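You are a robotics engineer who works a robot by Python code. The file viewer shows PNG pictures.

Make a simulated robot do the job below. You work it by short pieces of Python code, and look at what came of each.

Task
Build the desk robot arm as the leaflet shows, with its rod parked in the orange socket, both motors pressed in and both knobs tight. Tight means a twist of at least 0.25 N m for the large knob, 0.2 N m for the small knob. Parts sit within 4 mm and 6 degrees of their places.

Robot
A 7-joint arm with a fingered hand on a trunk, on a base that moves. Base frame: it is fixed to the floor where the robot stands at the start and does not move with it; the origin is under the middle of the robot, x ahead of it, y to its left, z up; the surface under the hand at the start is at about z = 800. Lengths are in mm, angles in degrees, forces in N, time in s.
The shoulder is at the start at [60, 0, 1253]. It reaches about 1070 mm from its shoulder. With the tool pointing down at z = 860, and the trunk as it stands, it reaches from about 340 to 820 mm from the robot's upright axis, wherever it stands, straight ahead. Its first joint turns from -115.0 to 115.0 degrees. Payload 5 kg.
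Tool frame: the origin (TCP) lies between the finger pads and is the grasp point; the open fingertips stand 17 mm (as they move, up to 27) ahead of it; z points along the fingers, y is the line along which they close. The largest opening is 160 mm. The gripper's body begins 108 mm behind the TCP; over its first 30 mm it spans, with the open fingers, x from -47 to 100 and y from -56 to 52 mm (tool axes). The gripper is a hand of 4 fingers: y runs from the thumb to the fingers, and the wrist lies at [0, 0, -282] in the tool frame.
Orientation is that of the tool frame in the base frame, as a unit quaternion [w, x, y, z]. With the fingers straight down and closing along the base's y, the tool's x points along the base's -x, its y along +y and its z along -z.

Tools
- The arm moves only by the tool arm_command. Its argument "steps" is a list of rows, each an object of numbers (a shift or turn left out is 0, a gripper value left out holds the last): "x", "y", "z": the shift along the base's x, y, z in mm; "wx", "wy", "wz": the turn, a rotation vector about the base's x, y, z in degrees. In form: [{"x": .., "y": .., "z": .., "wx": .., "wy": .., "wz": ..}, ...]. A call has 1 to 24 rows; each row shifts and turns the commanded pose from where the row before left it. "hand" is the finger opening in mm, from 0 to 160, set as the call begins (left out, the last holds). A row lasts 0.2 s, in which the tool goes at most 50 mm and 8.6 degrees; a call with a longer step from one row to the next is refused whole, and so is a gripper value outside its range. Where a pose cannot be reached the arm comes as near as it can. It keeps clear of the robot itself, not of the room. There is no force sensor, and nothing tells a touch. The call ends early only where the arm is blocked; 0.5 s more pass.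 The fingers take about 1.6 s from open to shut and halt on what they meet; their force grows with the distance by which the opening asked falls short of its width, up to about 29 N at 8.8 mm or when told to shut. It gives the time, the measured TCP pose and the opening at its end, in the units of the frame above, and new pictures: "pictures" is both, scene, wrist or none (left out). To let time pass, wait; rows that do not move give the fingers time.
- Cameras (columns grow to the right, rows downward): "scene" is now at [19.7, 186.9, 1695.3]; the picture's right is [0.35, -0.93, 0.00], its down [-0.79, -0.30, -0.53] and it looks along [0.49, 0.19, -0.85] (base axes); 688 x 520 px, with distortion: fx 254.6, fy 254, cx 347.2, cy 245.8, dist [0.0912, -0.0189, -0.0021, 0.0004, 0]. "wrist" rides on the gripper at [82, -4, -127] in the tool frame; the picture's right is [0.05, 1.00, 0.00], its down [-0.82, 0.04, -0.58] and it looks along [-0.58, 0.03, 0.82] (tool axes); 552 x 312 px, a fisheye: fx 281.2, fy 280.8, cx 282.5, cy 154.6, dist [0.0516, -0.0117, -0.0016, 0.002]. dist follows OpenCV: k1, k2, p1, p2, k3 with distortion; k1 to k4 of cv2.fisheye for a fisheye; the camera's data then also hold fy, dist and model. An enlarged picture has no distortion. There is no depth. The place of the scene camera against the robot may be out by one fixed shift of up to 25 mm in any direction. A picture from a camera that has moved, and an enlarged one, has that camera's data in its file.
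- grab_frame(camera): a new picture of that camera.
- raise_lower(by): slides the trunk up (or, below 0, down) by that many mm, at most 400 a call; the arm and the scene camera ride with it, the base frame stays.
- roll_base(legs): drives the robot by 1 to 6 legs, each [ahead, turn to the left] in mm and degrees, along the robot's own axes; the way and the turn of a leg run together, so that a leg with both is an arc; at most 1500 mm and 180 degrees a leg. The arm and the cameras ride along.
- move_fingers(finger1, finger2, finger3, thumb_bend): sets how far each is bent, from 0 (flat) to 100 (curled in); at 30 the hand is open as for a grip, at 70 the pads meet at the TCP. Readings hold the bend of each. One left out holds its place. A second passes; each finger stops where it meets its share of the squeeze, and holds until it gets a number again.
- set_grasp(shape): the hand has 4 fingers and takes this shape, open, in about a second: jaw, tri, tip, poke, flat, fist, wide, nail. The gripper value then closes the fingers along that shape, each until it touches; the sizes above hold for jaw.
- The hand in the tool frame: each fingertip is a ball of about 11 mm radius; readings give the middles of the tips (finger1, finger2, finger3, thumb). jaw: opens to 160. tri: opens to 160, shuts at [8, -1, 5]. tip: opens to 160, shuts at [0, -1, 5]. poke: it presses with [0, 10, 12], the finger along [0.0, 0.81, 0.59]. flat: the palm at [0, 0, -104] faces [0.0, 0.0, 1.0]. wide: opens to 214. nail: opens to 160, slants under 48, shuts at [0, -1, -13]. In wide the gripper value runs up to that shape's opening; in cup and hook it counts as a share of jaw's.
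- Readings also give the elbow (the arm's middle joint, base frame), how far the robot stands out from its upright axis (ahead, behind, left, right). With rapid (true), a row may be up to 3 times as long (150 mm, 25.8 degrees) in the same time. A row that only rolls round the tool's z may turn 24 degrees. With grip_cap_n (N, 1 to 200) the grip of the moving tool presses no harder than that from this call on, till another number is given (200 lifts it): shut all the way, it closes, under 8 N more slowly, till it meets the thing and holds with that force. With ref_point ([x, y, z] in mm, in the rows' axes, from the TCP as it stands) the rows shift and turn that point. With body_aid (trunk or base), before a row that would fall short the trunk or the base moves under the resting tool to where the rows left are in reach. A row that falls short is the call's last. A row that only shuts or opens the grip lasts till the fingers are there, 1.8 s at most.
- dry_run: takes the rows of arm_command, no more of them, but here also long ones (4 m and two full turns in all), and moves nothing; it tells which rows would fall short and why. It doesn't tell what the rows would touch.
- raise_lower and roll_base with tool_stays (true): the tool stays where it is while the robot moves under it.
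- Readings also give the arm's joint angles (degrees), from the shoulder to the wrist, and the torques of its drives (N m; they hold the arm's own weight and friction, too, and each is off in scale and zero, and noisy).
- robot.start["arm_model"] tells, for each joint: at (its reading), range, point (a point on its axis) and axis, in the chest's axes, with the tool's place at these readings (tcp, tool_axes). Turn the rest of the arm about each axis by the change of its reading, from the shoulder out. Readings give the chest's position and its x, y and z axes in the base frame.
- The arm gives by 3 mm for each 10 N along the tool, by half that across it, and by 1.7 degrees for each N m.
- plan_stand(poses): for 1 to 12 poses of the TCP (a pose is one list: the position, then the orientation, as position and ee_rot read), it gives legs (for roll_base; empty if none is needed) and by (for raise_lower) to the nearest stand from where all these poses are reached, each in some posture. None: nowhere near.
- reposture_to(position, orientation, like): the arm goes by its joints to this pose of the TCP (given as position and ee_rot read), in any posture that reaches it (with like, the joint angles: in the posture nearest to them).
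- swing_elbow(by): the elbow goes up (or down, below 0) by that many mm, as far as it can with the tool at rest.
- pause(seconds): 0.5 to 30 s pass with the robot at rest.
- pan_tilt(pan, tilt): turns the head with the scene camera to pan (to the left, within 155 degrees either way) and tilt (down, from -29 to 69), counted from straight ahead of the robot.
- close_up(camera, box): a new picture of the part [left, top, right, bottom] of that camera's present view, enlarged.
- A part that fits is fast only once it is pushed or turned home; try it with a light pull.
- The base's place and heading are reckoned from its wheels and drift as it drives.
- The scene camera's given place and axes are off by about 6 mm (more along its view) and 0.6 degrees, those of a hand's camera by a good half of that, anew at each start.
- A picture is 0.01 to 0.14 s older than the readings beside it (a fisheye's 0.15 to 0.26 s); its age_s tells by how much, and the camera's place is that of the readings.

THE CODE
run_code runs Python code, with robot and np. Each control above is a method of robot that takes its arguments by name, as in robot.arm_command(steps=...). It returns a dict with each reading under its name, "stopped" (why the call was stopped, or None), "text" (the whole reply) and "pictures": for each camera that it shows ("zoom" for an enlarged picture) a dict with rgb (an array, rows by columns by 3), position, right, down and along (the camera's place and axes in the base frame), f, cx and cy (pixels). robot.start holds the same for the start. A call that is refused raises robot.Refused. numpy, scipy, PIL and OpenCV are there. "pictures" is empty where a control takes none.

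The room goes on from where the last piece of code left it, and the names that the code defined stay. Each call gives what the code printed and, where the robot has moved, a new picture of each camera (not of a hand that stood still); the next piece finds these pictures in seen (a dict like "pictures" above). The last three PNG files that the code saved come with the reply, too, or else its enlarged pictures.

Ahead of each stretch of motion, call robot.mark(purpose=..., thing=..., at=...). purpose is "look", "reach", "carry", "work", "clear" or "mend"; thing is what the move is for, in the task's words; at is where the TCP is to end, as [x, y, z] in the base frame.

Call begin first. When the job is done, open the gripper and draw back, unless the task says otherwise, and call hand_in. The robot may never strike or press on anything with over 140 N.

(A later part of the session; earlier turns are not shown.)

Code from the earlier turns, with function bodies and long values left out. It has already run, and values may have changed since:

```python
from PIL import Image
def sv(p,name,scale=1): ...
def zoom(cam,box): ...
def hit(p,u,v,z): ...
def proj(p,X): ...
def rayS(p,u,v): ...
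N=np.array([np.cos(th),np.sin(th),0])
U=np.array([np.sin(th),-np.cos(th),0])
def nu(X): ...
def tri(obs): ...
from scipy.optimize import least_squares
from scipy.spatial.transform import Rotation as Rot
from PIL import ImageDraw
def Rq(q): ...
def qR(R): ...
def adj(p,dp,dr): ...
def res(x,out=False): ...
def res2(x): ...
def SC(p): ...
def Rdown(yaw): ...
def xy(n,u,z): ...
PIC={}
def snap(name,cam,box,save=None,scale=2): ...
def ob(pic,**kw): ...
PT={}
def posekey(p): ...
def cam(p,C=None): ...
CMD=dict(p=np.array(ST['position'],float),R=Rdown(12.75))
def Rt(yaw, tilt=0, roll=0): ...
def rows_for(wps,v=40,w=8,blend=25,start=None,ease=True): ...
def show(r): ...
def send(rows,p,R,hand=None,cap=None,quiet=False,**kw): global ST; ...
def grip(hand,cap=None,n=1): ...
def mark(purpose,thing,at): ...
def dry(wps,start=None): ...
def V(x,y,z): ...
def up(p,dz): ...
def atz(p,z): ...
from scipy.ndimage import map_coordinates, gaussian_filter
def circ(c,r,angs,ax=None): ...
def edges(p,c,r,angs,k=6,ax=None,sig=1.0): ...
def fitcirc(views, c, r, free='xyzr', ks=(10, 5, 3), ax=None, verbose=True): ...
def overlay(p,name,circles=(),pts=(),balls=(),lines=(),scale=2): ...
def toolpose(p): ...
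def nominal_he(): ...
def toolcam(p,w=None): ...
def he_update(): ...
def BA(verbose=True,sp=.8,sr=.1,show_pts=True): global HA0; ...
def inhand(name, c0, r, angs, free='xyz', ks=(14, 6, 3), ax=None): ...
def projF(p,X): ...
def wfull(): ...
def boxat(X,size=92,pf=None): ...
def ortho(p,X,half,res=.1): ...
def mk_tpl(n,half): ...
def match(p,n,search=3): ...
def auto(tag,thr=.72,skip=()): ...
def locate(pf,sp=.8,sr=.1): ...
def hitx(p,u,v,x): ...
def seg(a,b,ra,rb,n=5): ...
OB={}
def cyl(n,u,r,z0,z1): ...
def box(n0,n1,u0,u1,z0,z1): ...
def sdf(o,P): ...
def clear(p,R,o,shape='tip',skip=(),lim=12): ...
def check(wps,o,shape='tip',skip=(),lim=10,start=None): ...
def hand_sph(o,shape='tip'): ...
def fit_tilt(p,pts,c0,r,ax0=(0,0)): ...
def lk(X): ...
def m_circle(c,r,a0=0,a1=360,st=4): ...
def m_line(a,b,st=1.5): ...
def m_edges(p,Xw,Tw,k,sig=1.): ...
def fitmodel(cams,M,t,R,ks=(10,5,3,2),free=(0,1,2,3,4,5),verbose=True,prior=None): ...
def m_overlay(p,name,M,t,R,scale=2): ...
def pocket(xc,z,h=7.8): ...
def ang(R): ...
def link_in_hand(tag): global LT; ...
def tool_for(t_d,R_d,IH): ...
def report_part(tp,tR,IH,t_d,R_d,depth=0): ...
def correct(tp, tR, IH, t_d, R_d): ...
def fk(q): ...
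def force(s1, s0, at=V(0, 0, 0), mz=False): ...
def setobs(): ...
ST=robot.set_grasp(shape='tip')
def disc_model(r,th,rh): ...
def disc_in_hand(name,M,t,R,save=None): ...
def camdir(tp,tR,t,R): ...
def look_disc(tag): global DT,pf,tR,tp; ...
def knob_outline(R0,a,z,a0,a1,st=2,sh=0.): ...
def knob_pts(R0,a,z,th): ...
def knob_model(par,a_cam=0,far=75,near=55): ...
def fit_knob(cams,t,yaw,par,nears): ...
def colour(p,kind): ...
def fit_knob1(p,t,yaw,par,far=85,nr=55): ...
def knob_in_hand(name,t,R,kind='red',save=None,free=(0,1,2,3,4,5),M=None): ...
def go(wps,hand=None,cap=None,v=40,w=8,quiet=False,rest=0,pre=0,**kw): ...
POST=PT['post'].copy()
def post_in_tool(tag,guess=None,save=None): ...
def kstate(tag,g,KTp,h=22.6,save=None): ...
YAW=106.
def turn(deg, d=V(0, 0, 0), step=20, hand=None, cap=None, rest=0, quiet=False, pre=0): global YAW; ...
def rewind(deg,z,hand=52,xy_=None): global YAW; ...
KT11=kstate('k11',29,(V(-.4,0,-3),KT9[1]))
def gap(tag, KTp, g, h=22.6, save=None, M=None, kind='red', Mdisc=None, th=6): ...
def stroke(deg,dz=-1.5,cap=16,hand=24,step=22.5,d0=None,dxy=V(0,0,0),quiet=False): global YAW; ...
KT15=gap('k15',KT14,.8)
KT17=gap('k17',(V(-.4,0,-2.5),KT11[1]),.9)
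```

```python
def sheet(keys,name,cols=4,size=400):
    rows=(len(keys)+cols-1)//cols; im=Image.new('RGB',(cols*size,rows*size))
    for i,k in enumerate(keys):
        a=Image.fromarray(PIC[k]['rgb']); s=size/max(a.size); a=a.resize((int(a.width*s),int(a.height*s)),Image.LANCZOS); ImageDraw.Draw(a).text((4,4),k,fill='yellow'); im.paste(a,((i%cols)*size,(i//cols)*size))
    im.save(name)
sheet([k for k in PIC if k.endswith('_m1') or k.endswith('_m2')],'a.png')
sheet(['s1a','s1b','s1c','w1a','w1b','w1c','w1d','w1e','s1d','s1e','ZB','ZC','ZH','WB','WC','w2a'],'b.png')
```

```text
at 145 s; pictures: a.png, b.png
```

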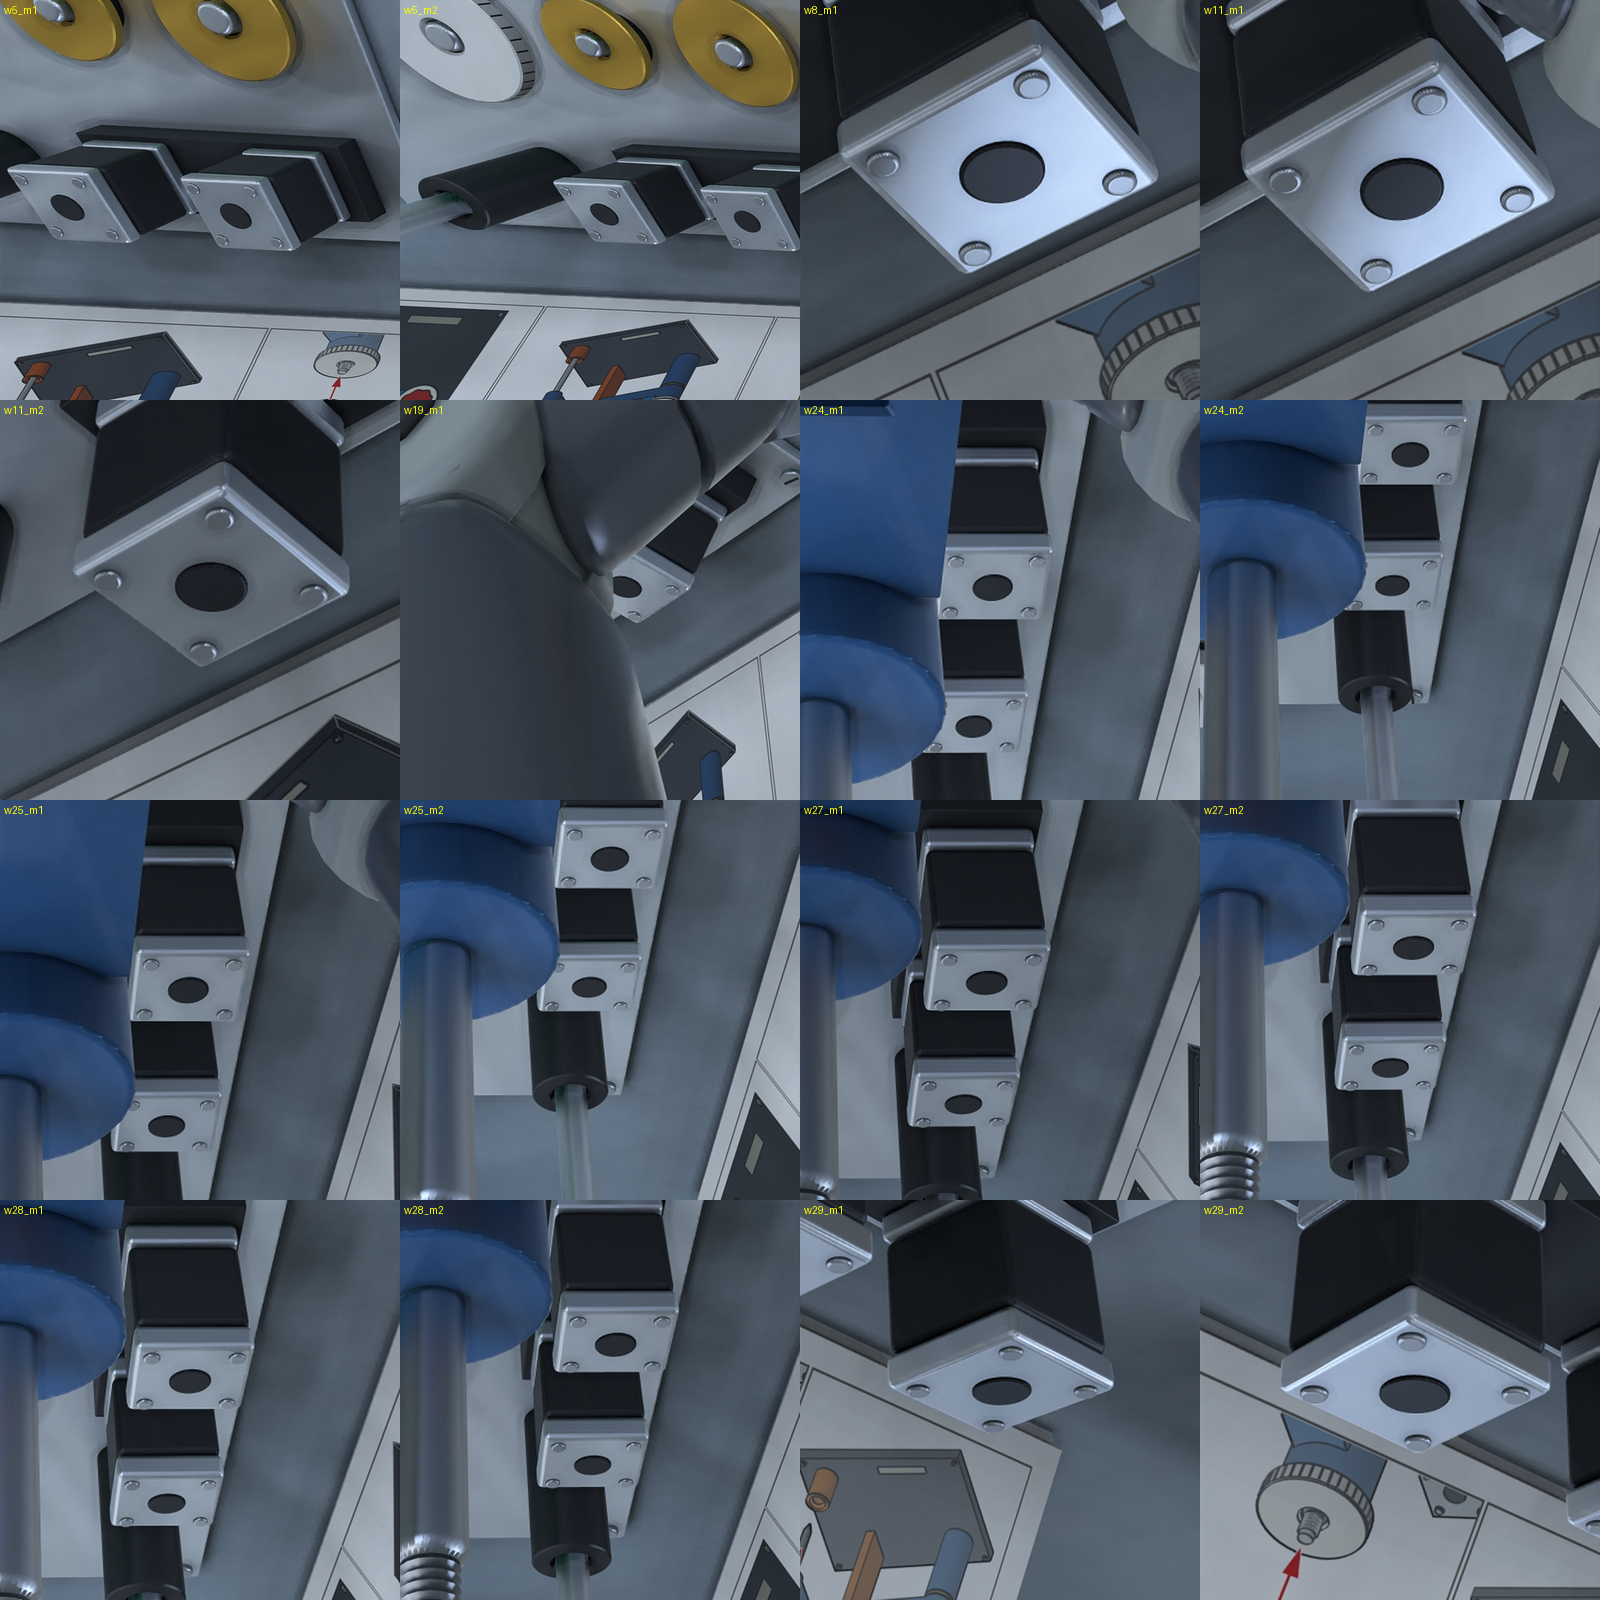

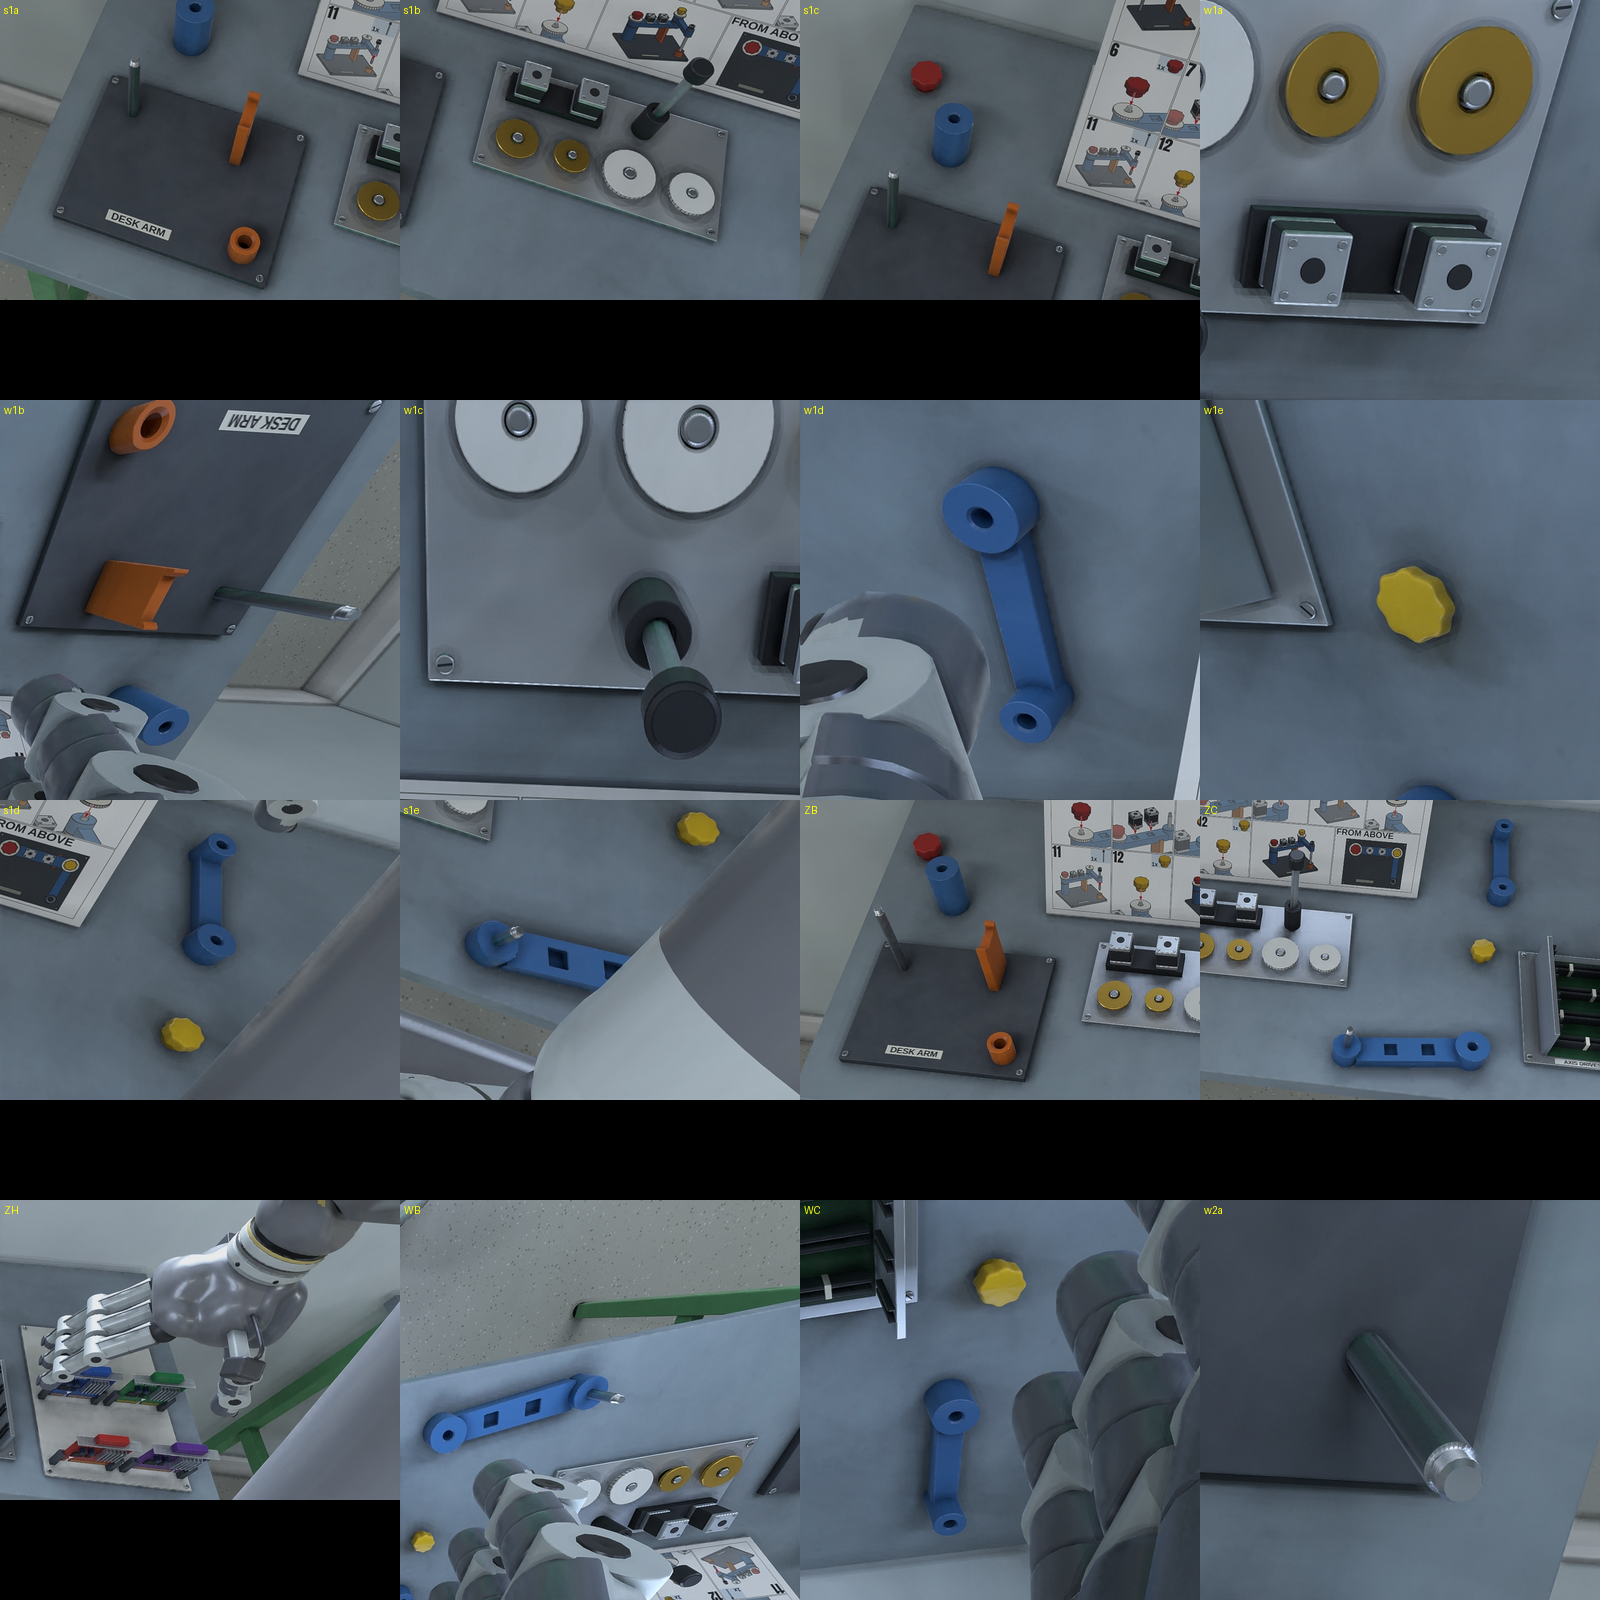

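```python
OB['redk']=cyl(POST,20,919,943) if 'cyl' in globals() and False else ('c',700.6,-634.0,20,919,943)
RM=Rt(90)
OFF=V(-.3,1.0,0)
m1=PT['m1']
pA=atz(CMD['p'],975)
wpsA=[(pA,CMD['R'])]
wpsB=[(xy(712,-560,992),Rt(58)),(xy(738,-410,990),Rt(86)),(xy(743.5,-362,950),RM),(atz(m1,890)-OFF,RM),(atz(m1,842)-OFF,RM,16)]
check(wpsA,54,'tip',lim=10)
check(wpsB,54,'tip',lim=25,start=wpsA[0])
dry(wpsA+wpsB)
```

```text
clearance {('thumb', 'redk'): (6.9, [701.0, -634.0, 947.0]), ('f2', 'redk'): (7.1, [701.0, -634.0, 947.0])}
clearance {('f2', 'redk'): (19.1, [703.0, -623.0, 978.0]), ('f2', 'pin'): (16.8, [728.0, -465.0, 991.0]), ('thumb', 'm1'): (12.1, [744.0, -353.0, 854.0]), ('f2', 'm1'): (11.9, [744.0, -353.0, 854.0]), ('f2', 'peg1'): (10.9, [744.0, -353.0, 842.0]), ('f2', 'block'): (14.7, [744.0, -353.0, 842.0]), ('f2', 'peg1s'): (12.7, [744.0, -353.0, 842.0]), ('thumb', 'block'): (16.5, [744.0, -353.0, 842.0]), ('f2', 'tray'): (18.0, [744.0, -353.0, 842.0]), ('f1', 'brassS'): (17.1, [744.0, -353.0, 842.0]), ('cam', 'rodhead'): (18.7, [744.0, -353.0, 842.0]), ('thumb', 'table'): (23.0, [744.0, -353.0, 842.0]), ('thumb', 'tray'): (20.2, [744.0, -353.0, 842.0]), ('f2', 'table'): (23.0, [744.0, -353.0, 842.0]), ('f1', 'table'): (24.5, [744.0, -353.0, 842.0]), ('f1', 'tray'): (19.5, [744.0, -353.0, 842.0]), ('f3', 'table'): (24.5, [744.0, -353.0, 842.0]), ('f3', 'tray'): (19.5, [744.0, -353.0, 842.0])}
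every row is in reach
fingertips at the last pose, as now bent (base frame): [[553.0, 468.0, 834.0], [614.0, 514.0, 833.0], [539.0, 527.0, 833.0], [665.0, 526.0, 835.0]]
at 145 s; pictures: scene, wrist
```

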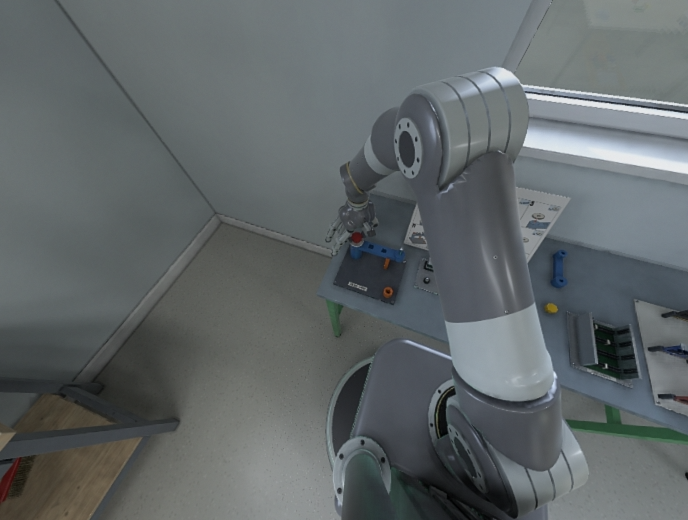

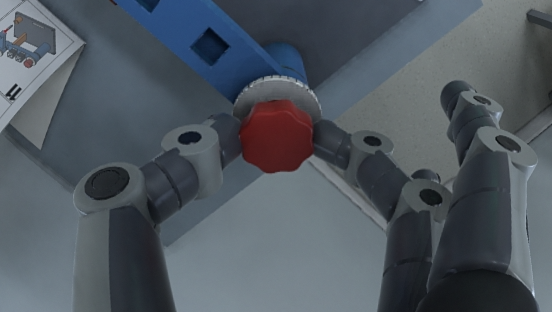

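```python
mark('clear','large red knob',pA)
go(wpsA,hand=54,v=20,pre=1,quiet=True)
mark('reach','first motor',atz(m1,842))
go(wpsB,v=40,rest=2)
pf=wfull(); sv(pf,'w.png',2)
snap('m1a','wrist',[210,60,350,200],'a.png')
```

```text
t 149.8 stop None pos [638.8, 518.7, 839.3] nu [ 743.47 -352.65] err [-0.28 -0.09 -2.7 ] rot err [-0.07 -0.09 -0.63] open 55.7
  tips [[30.2, 125.0, -15.3], [-0.7, 38.9, 5.2], [-30.0, 124.0, -15.7], [-0.2, -39.9, 3.4]] 
  q [4.0, 49.5, 14.7, 112.8, -38.1, 25.0, -151.2] tq [-0.81, -23.25, 2.55, -4.39, 0.07, -0.05, 0.04] chest z 1251.8
at 150 s; pictures: scene, wrist, w.png, a.png
```

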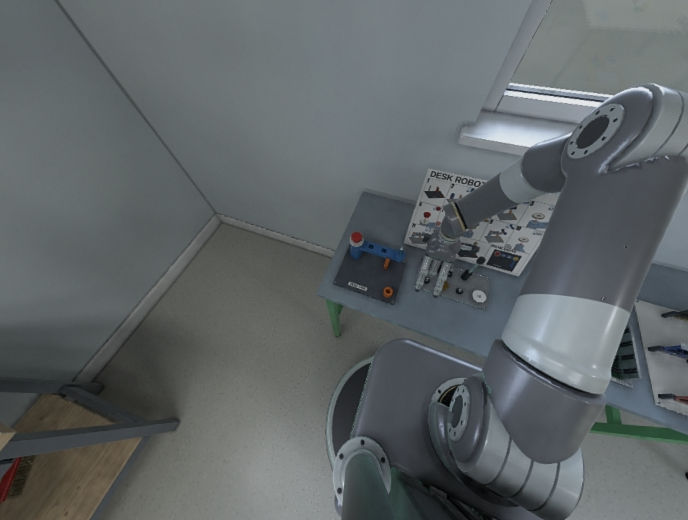

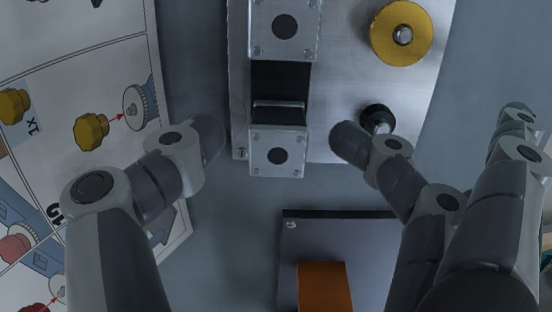

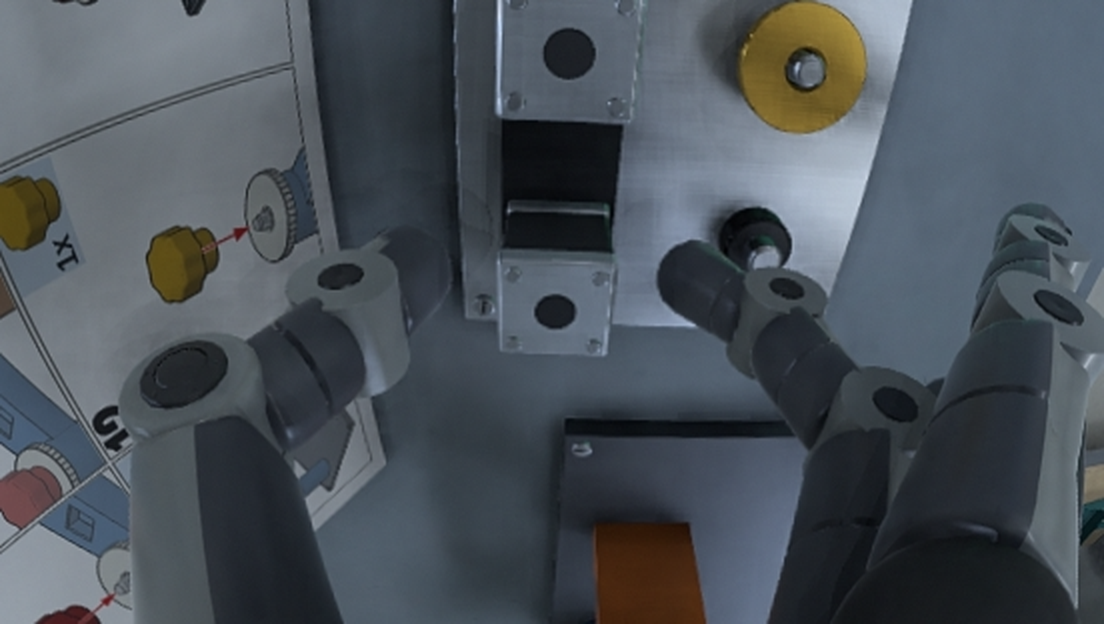

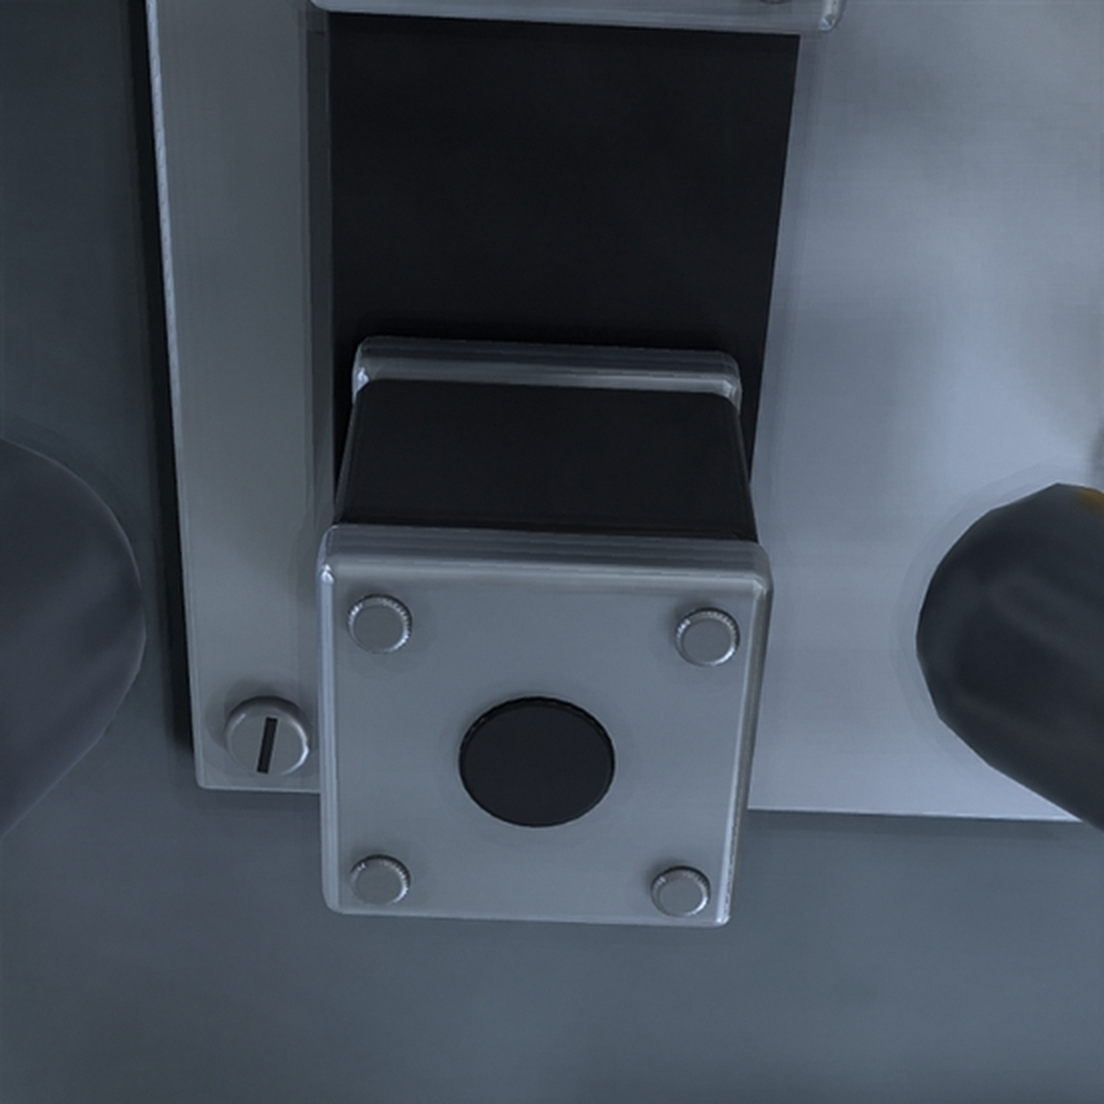

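```python
RMOT=np.stack([U,np.cross(V(0,0,1),U),V(0,0,1)],1)
def motor_model(z1=-5,z2=-35,rc=5,w=15):
    return np.vstack([m_line((-w+.3,-12,-.4),(-w+.3,12,-.4),1),m_line((-12,w,-1.2),(12,w,-1.2),1),m_line((-12,-w,-1.2),(12,-w,-1.2),1),
       m_circle((0,0,.4),rc,100,261,8),m_circle((0,0,0),rc,-70,71,8),m_line((w-.3,-12,z1),(w-.3,12,z1),1),m_line((w-.3,-12,z2),(w-.3,12,z2),1)])
c=cam(PIC['m1a']); tp,tR=toolpose(PIC['m1a'])
MM=motor_model()
t,R=fitmodel([c],MM[:-48],PT['m1'],RMOT,ks=(20,8,4,2),free=(0,1,2,5))
print(nu(t), 'motor in tool',tR.T@(t-tp))
for z0,sl in((-5,slice(-48,-24)),(-35,slice(-24,None))):
    t2,_=fitmodel([c],MM[sl],t,R,ks=(10,5,2),free=(2,),verbose=False); print(z0+t2[2]-t[2])
m_overlay(c,'a.png',MM,t,R)
```

```text
fit med 0.29 n 70 t [636.67, 525.7, 845.61] rot [0.0, 0.0, -76.81]
[ 743.1 -360.   845.6] motor in tool [-5.9 -0.  -4.4]
-5.235234085675643
-35.07199030271511
at 150 s; pictures: a.png
```

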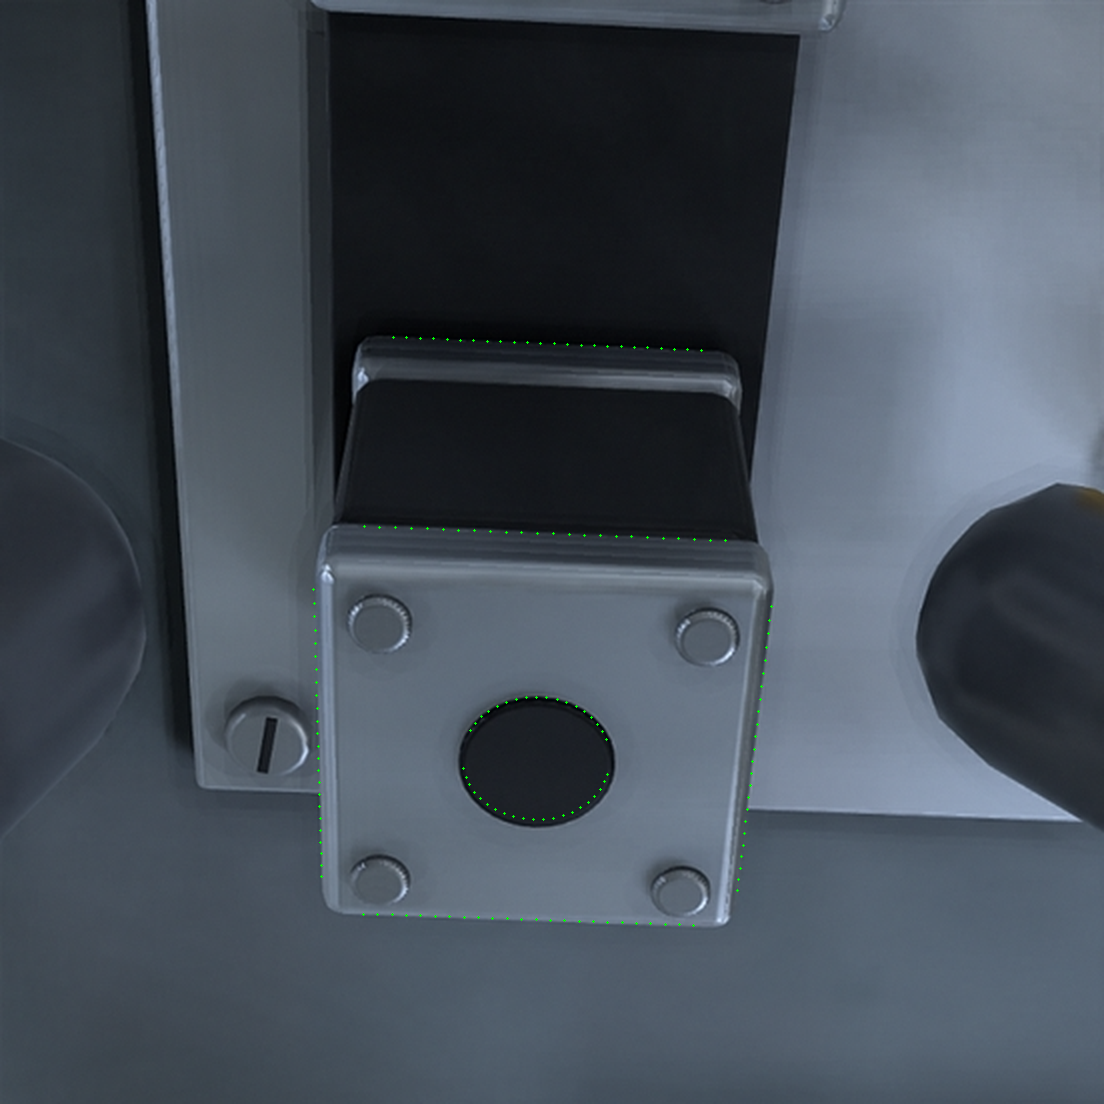

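```python
pf=auto('m1a'); tp,tR=locate(pf)
c=cam(PIC['m1a'])
for w in (14,14.2,14.4):
    MM=motor_model(w=w,rc=5,z1=-5,z2=-33)
    t,R=fitmodel([c],MM[:-48],PT['m1'],RMOT,ks=(20,8,4,2),free=(0,1,2,5))
    print(w,nu(t), 'motor in tool',tR.T@(t-tp))
cc,rr=fitcirc([(cam(PIC[k]),np.arange(0,360,6)) for k in ('m1a','w8_m1','w11_m1','w29_m1','w28_m1','w27_m1')],PT['m1'],5,'xyzr',ks=(10,5,3))
```

```text
m1a [('m1', 0.97), ('peg2', 0.81)]
locate [0.64, -0.75, -1.49, -0.01, 0.04, -0.07] rms 0.37 tool [638.6 519.2 839.7] tool-cmd [-0.4  0.4 -2.3] rot [-0.12, 0.15, -0.56]
fit med 0.23 n 109 t [638.49, 520.45, 850.99] rot [0.0, 0.0, -77.75]
14 [ 743.6 -354.4  851. ] motor in tool [ -1.2  -0.1 -11.3]
fit med 0.18 n 95 t [638.33, 521.06, 850.01] rot [0.0, 0.0, -77.15]
14.2 [ 743.6 -355.1  850. ] motor in tool [ -1.9  -0.1 -10.3]
fit med 0.10 n 91 t [638.09, 522.0, 848.57] rot [0.0, 0.0, -77.06]
14.4 [ 743.6 -356.   848.6] motor in tool [-2.8 -0.1 -8.9]
circle [638.73, 519.77, 852.21] nu [743.66, -353.71] r 5.11 med res 0.67 n 358
at 150 s; pictures: 594_zoom.png, 595_zoom.png, 596_zoom.png
```

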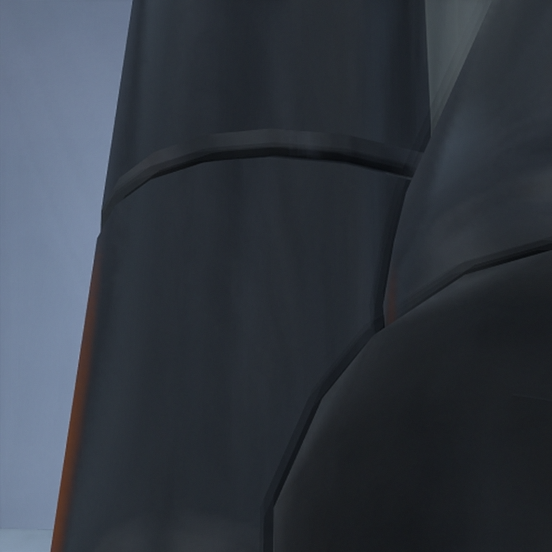

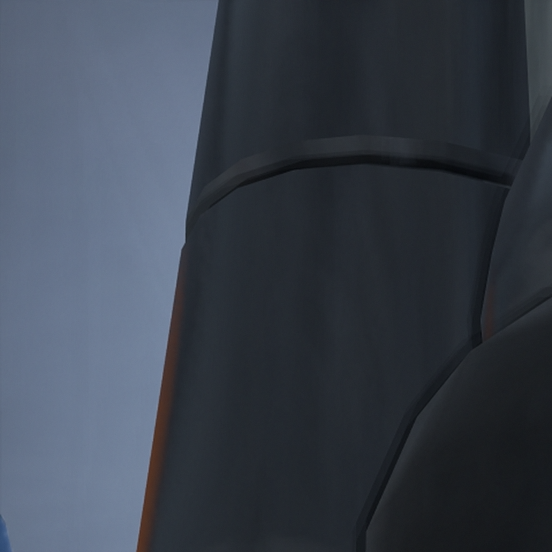

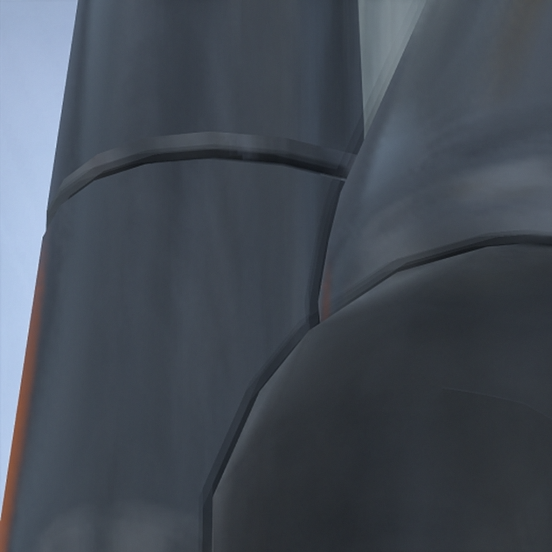

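```python
MM=motor_model(w=14,rc=5,z1=-5,z2=-33)
t,R=fitmodel([c],MM[:-48],atz(xy(743.6,-354.2,0),851.3),RMOT,ks=(10,5,3,2),free=(0,1,5))
zz=[]
for z0,sl in((-5,slice(-48,-24)),(-33,slice(-24,None))):
    t2,_=fitmodel([c],MM[sl],t,R,ks=(10,5,2),free=(2,),verbose=False); zz.append(z0+t2[2]-t[2])
print(zz)
MM=motor_model(w=14,rc=5,z1=zz[0],z2=zz[1])
def motor_in_hand(name,t,R,save=None,free=(0,1,2,3,4,5),M=None,ks=(14,7,4,2)):
    M=MM if M is None else M
    c=toolcam(PIC[name]); t,R=fitmodel([c],M,t,R,ks=ks,free=free,verbose=False)
    tp,tR=toolpose(PIC[name]); e=np.degrees(Rot.from_matrix(tR@R@RMOT.T).as_rotvec())
    print('motor in tool',t.round(2).tolist(),'rot in room (about n, about u, yaw)',np.round([e@N,e@U,e[2]],2).tolist(),'top',nu(tp+tR@t).round(2).tolist())
    if save: m_overlay(c,save,M,t,R)
    return t,R
MT0=(tR.T@(t-tp),tR.T@R)
MT1=motor_in_hand('m1a',*MT0,save='a.png')
go([(CMD['p']-U*.8,RM)],hand=15,cap=22,rest=3,quiet=True)
mark('carry','first motor',xy(700,-579,926))
go([(CMD['p']+V(0,0,12),RM,6),(CMD['p']+V(0,0,32),RM,12)],rest=2)
snap('m1b','wrist',[210,60,350,200])
MT2=motor_in_hand('m1b',*MT1,save='b.png')
```

```text
fit med 0.20 n 96 t [638.55, 520.21, 851.3] rot [0.0, 0.0, -77.34]
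[np.float64(-5.479072731008273), np.float64(-29.874795967724026)]
motor in tool [-2.6, -0.28, -8.92] rot in room (about n, about u, yaw) [2.87, 1.37, -1.6] top [743.78, -355.79, 848.6]
t 153.1 stop None pos [638.0, 521.6, 872.0] nu [ 743.38 -355.66] err [-0.89  2.03 -2.  ] rot err [-0.07 -0.09 -0.63] open 24.2
  tips [[29.8, 95.1, 3.9], [-0.6, 19.8, 6.2], [-30.0, 98.4, 3.0], [0.0, -24.3, 2.7]] 
  q [5.7, 45.6, 17.0, 114.2, -37.7, 28.4, -153.1] tq [-0.15, -22.36, 2.95, -5.19, 0.02, 0.1, -0.06] chest z 1251.8
motor in tool [-0.96, -1.77, -9.31] rot in room (about n, about u, yaw) [2.94, -0.88, -0.38] top [744.85, -357.05, 880.44]
at 153 s; pictures: scene, wrist, a.png, b.png
```

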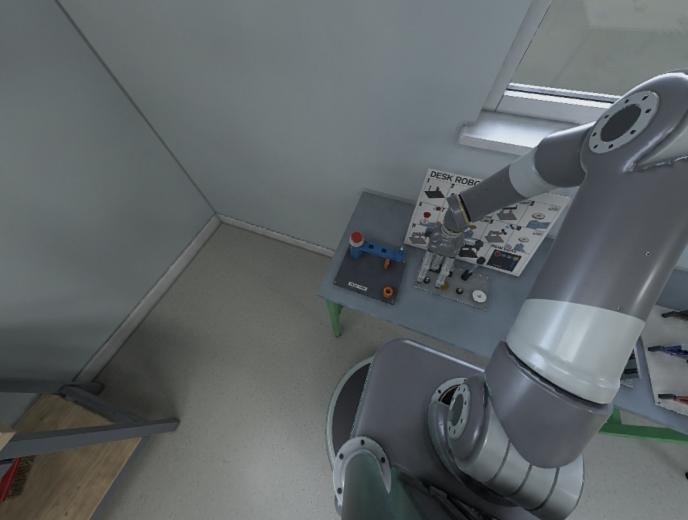

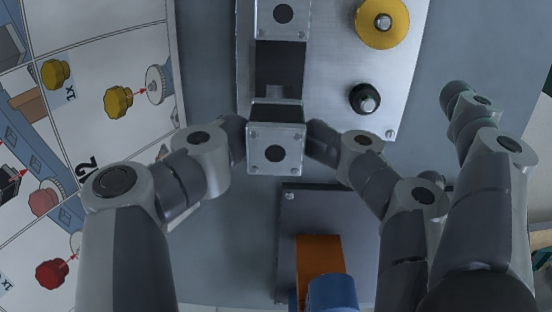

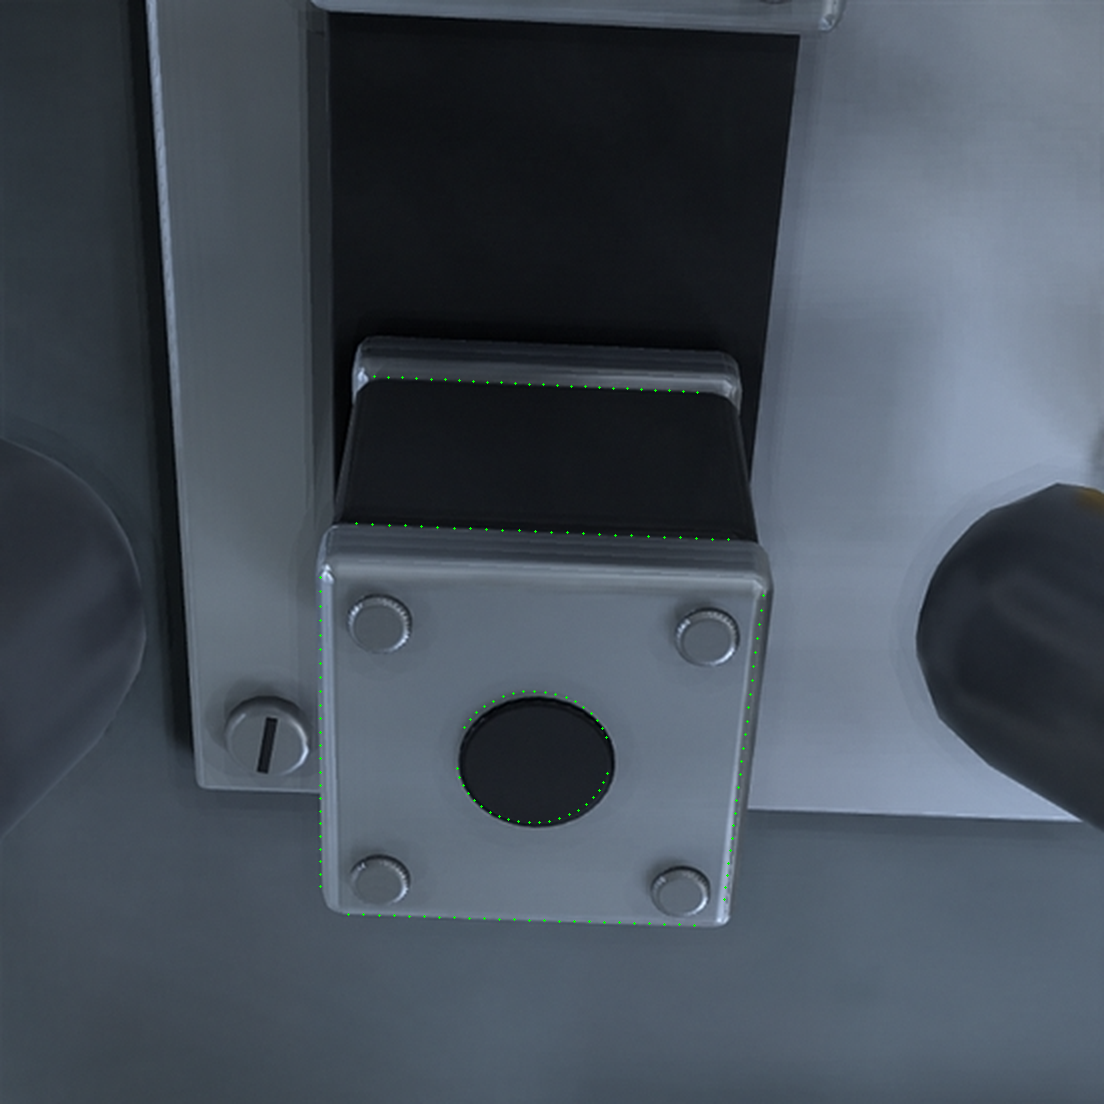

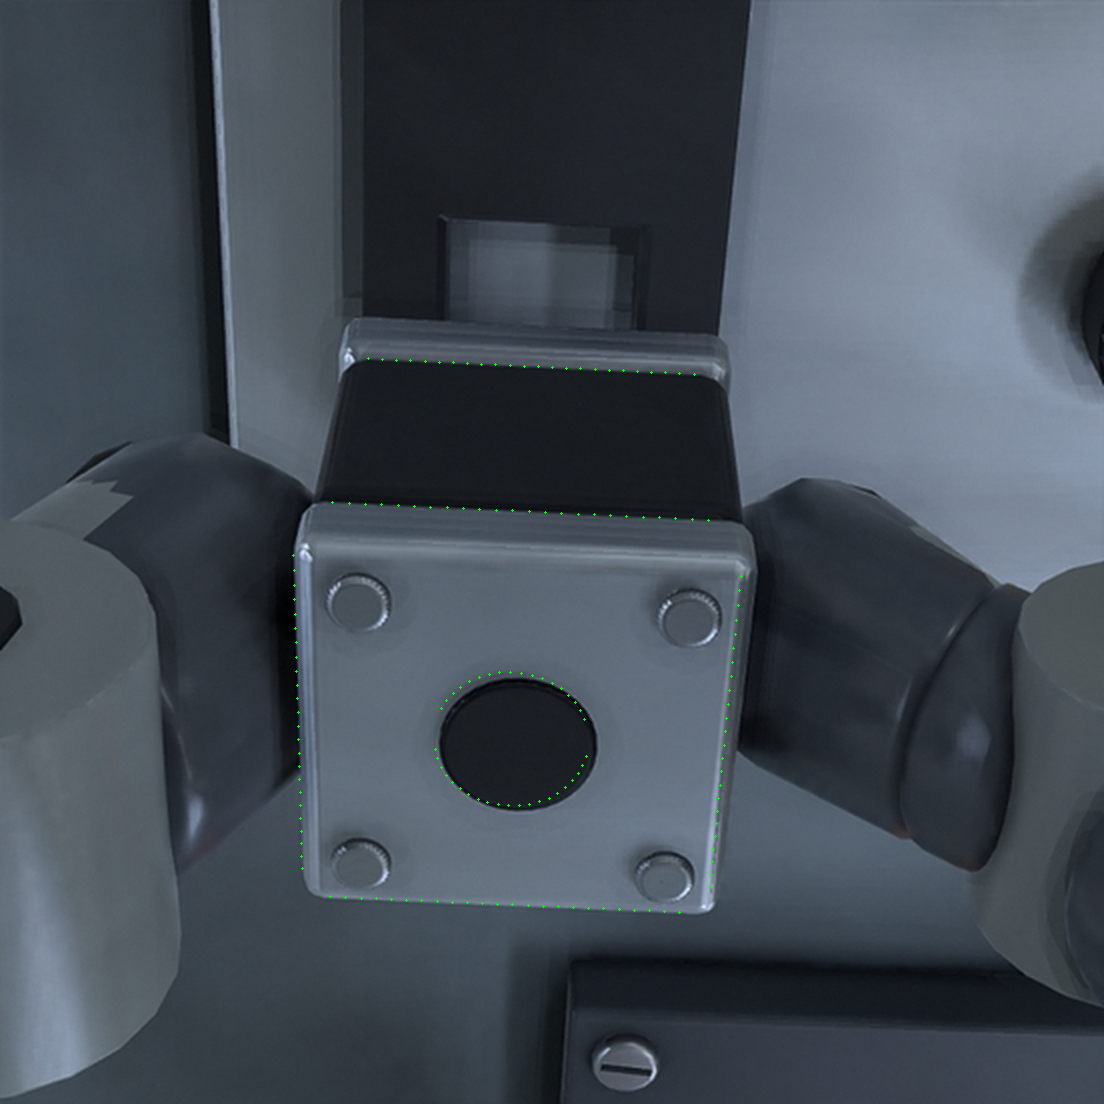

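```python
def dog(p,s1,s2):
    k=('_d',s1,s2)
    if k not in p:
        g=np.log(p['rgb'].astype(float).mean(2)+15); p[k]=gaussian_filter(g,s1)-gaussian_filter(g,s2)
    return p[k]
def samp(im,uv): return map_coordinates(im,[uv[:,1],uv[:,0]],order=1,mode='nearest')
def make_tpl(c,X,t,R):
    uv=proj(c,t+X@R.T); return dict(X=X,I={s:samp(dog(c,*s),uv) for s in SC},c=c,t=t,R=R)
SC=[(5,14),(2.5,7),(1.2,4)]
def track(c,T,t,R,free=(0,1,2,3,4,5),scales=SC,piv=V(0,0,0)):
    free=list(free); X=T['X']
    for s in scales:
        im=dog(c,*s); I0=T['I'][s]
        def un(y):
            x=np.zeros(6); x[free]=y[:-1]; R2=Rot.from_rotvec(np.radians(x[3:])).as_matrix()@R; return t+x[:3]+(R-R2)@piv,R2
        def f(y):
            t2,R2=un(y); return samp(im,proj(c,t2+X@R2.T))-(1+y[-1])*I0
        r=least_squares(f,np.zeros(len(free)+1),loss='soft_l1',f_scale=.03,diff_step=None,x_scale=1.,jac='3-point'); t,R=un(r.x)
        cc=np.corrcoef(r.fun+(1+r.x[-1])*I0,I0)[0,1]
    return t,R,cc
g=np.arange(-12.6,12.7,.3)
Xtop=np.array([(x,y,.6) for x in g for y in g if np.hypot(x,y)<7 or np.hypot(abs(x)-10.6,abs(y)-10.6)<2.6])
Xs=np.array([(13.8,y,z) for y in np.arange(-13.6,13.7,.3) for z in np.r_[np.arange(-8,-3,.4),np.arange(-33,-25,.4)]])
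XM=np.vstack([Xtop,Xs])
c0=cam(PIC['m1a']); tp0,tR0=toolpose(PIC['m1a'])
cc,rr=fitcirc([(c0,np.arange(0,360,6))],atz(PT['m1'],851.9),5.1,'xyr',ks=(10,5,3))
tM0=atz(cc,851.3); RM0=Rot.from_euler('z',-77.1,degrees=True).as_matrix()
TM=make_tpl(c0,XM,tM0,RM0)
def motor_in_hand(name,t,R,save=None,T=None,free=(0,1,2,3,4,5)):
    T=T or TM
    c=toolcam(PIC[name]); t,R,cc=track(c,T,t,R,free=(0,1,2),scales=SC[:1]); t,R,cc=track(c,T,t,R,free=free,scales=SC[1:])
    tp,tR=toolpose(PIC[name]); e=np.degrees(Rot.from_matrix(tR@R@RMOT.T).as_rotvec())
    print('cc %.2f motor in tool'%cc,t.round(2).tolist(),'spigot',(t-R[:,2]*42).round(2).tolist(),'rot in room (about n, about u, yaw)',np.round([e@N,e@U,e[2]],2).tolist(),'top',nu(tp+tR@t).round(2).tolist())
    if save: m_overlay(c,save,MBOX,t,R)
    return t,R
MBOX=np.vstack([m_line((-14,-14,0),(-14,14,0)),m_line((14,-14,0),(14,14,0)),m_line((-14,14,0),(14,14,0)),m_line((-14,-14,0),(14,-14,0)),m_line((14,-14,-34),(14,14,-34)),m_line((14,14,0),(14,14,-34)),m_line((14,-14,0),(14,-14,-34)),m_circle((0,0,.6),5.1,0,360,10)]+[m_circle((a,b,1),2,0,360,30) for a in(-10.6,10.6) for b in(-10.6,10.6)])
MT1=motor_in_hand('m1a',tR0.T@(tM0-tp0),tR0.T@RM0,save='a.png')
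MT2=motor_in_hand('m1b',MT1[0]+V(1,-1,0),MT1[1],save='b.png')
```

```text
circle [638.61, 519.98, 851.9] nu [743.6, -353.94] r 5.07 med res 0.28 n 60
cc 1.00 motor in tool [-0.74, -0.11, -11.61] spigot [-0.81, -0.24, 30.39] rot in room (about n, about u, yaw) [-0.0, -0.0, -0.8] top [743.6, -353.94, 851.3]
cc 0.91 motor in tool [0.85, -1.34, -12.0] spigot [0.73, -1.13, 30.0] rot in room (about n, about u, yaw) [0.04, -0.27, -0.75] top [744.4, -355.26, 883.13]
at 153 s; pictures: a.png, b.png
```

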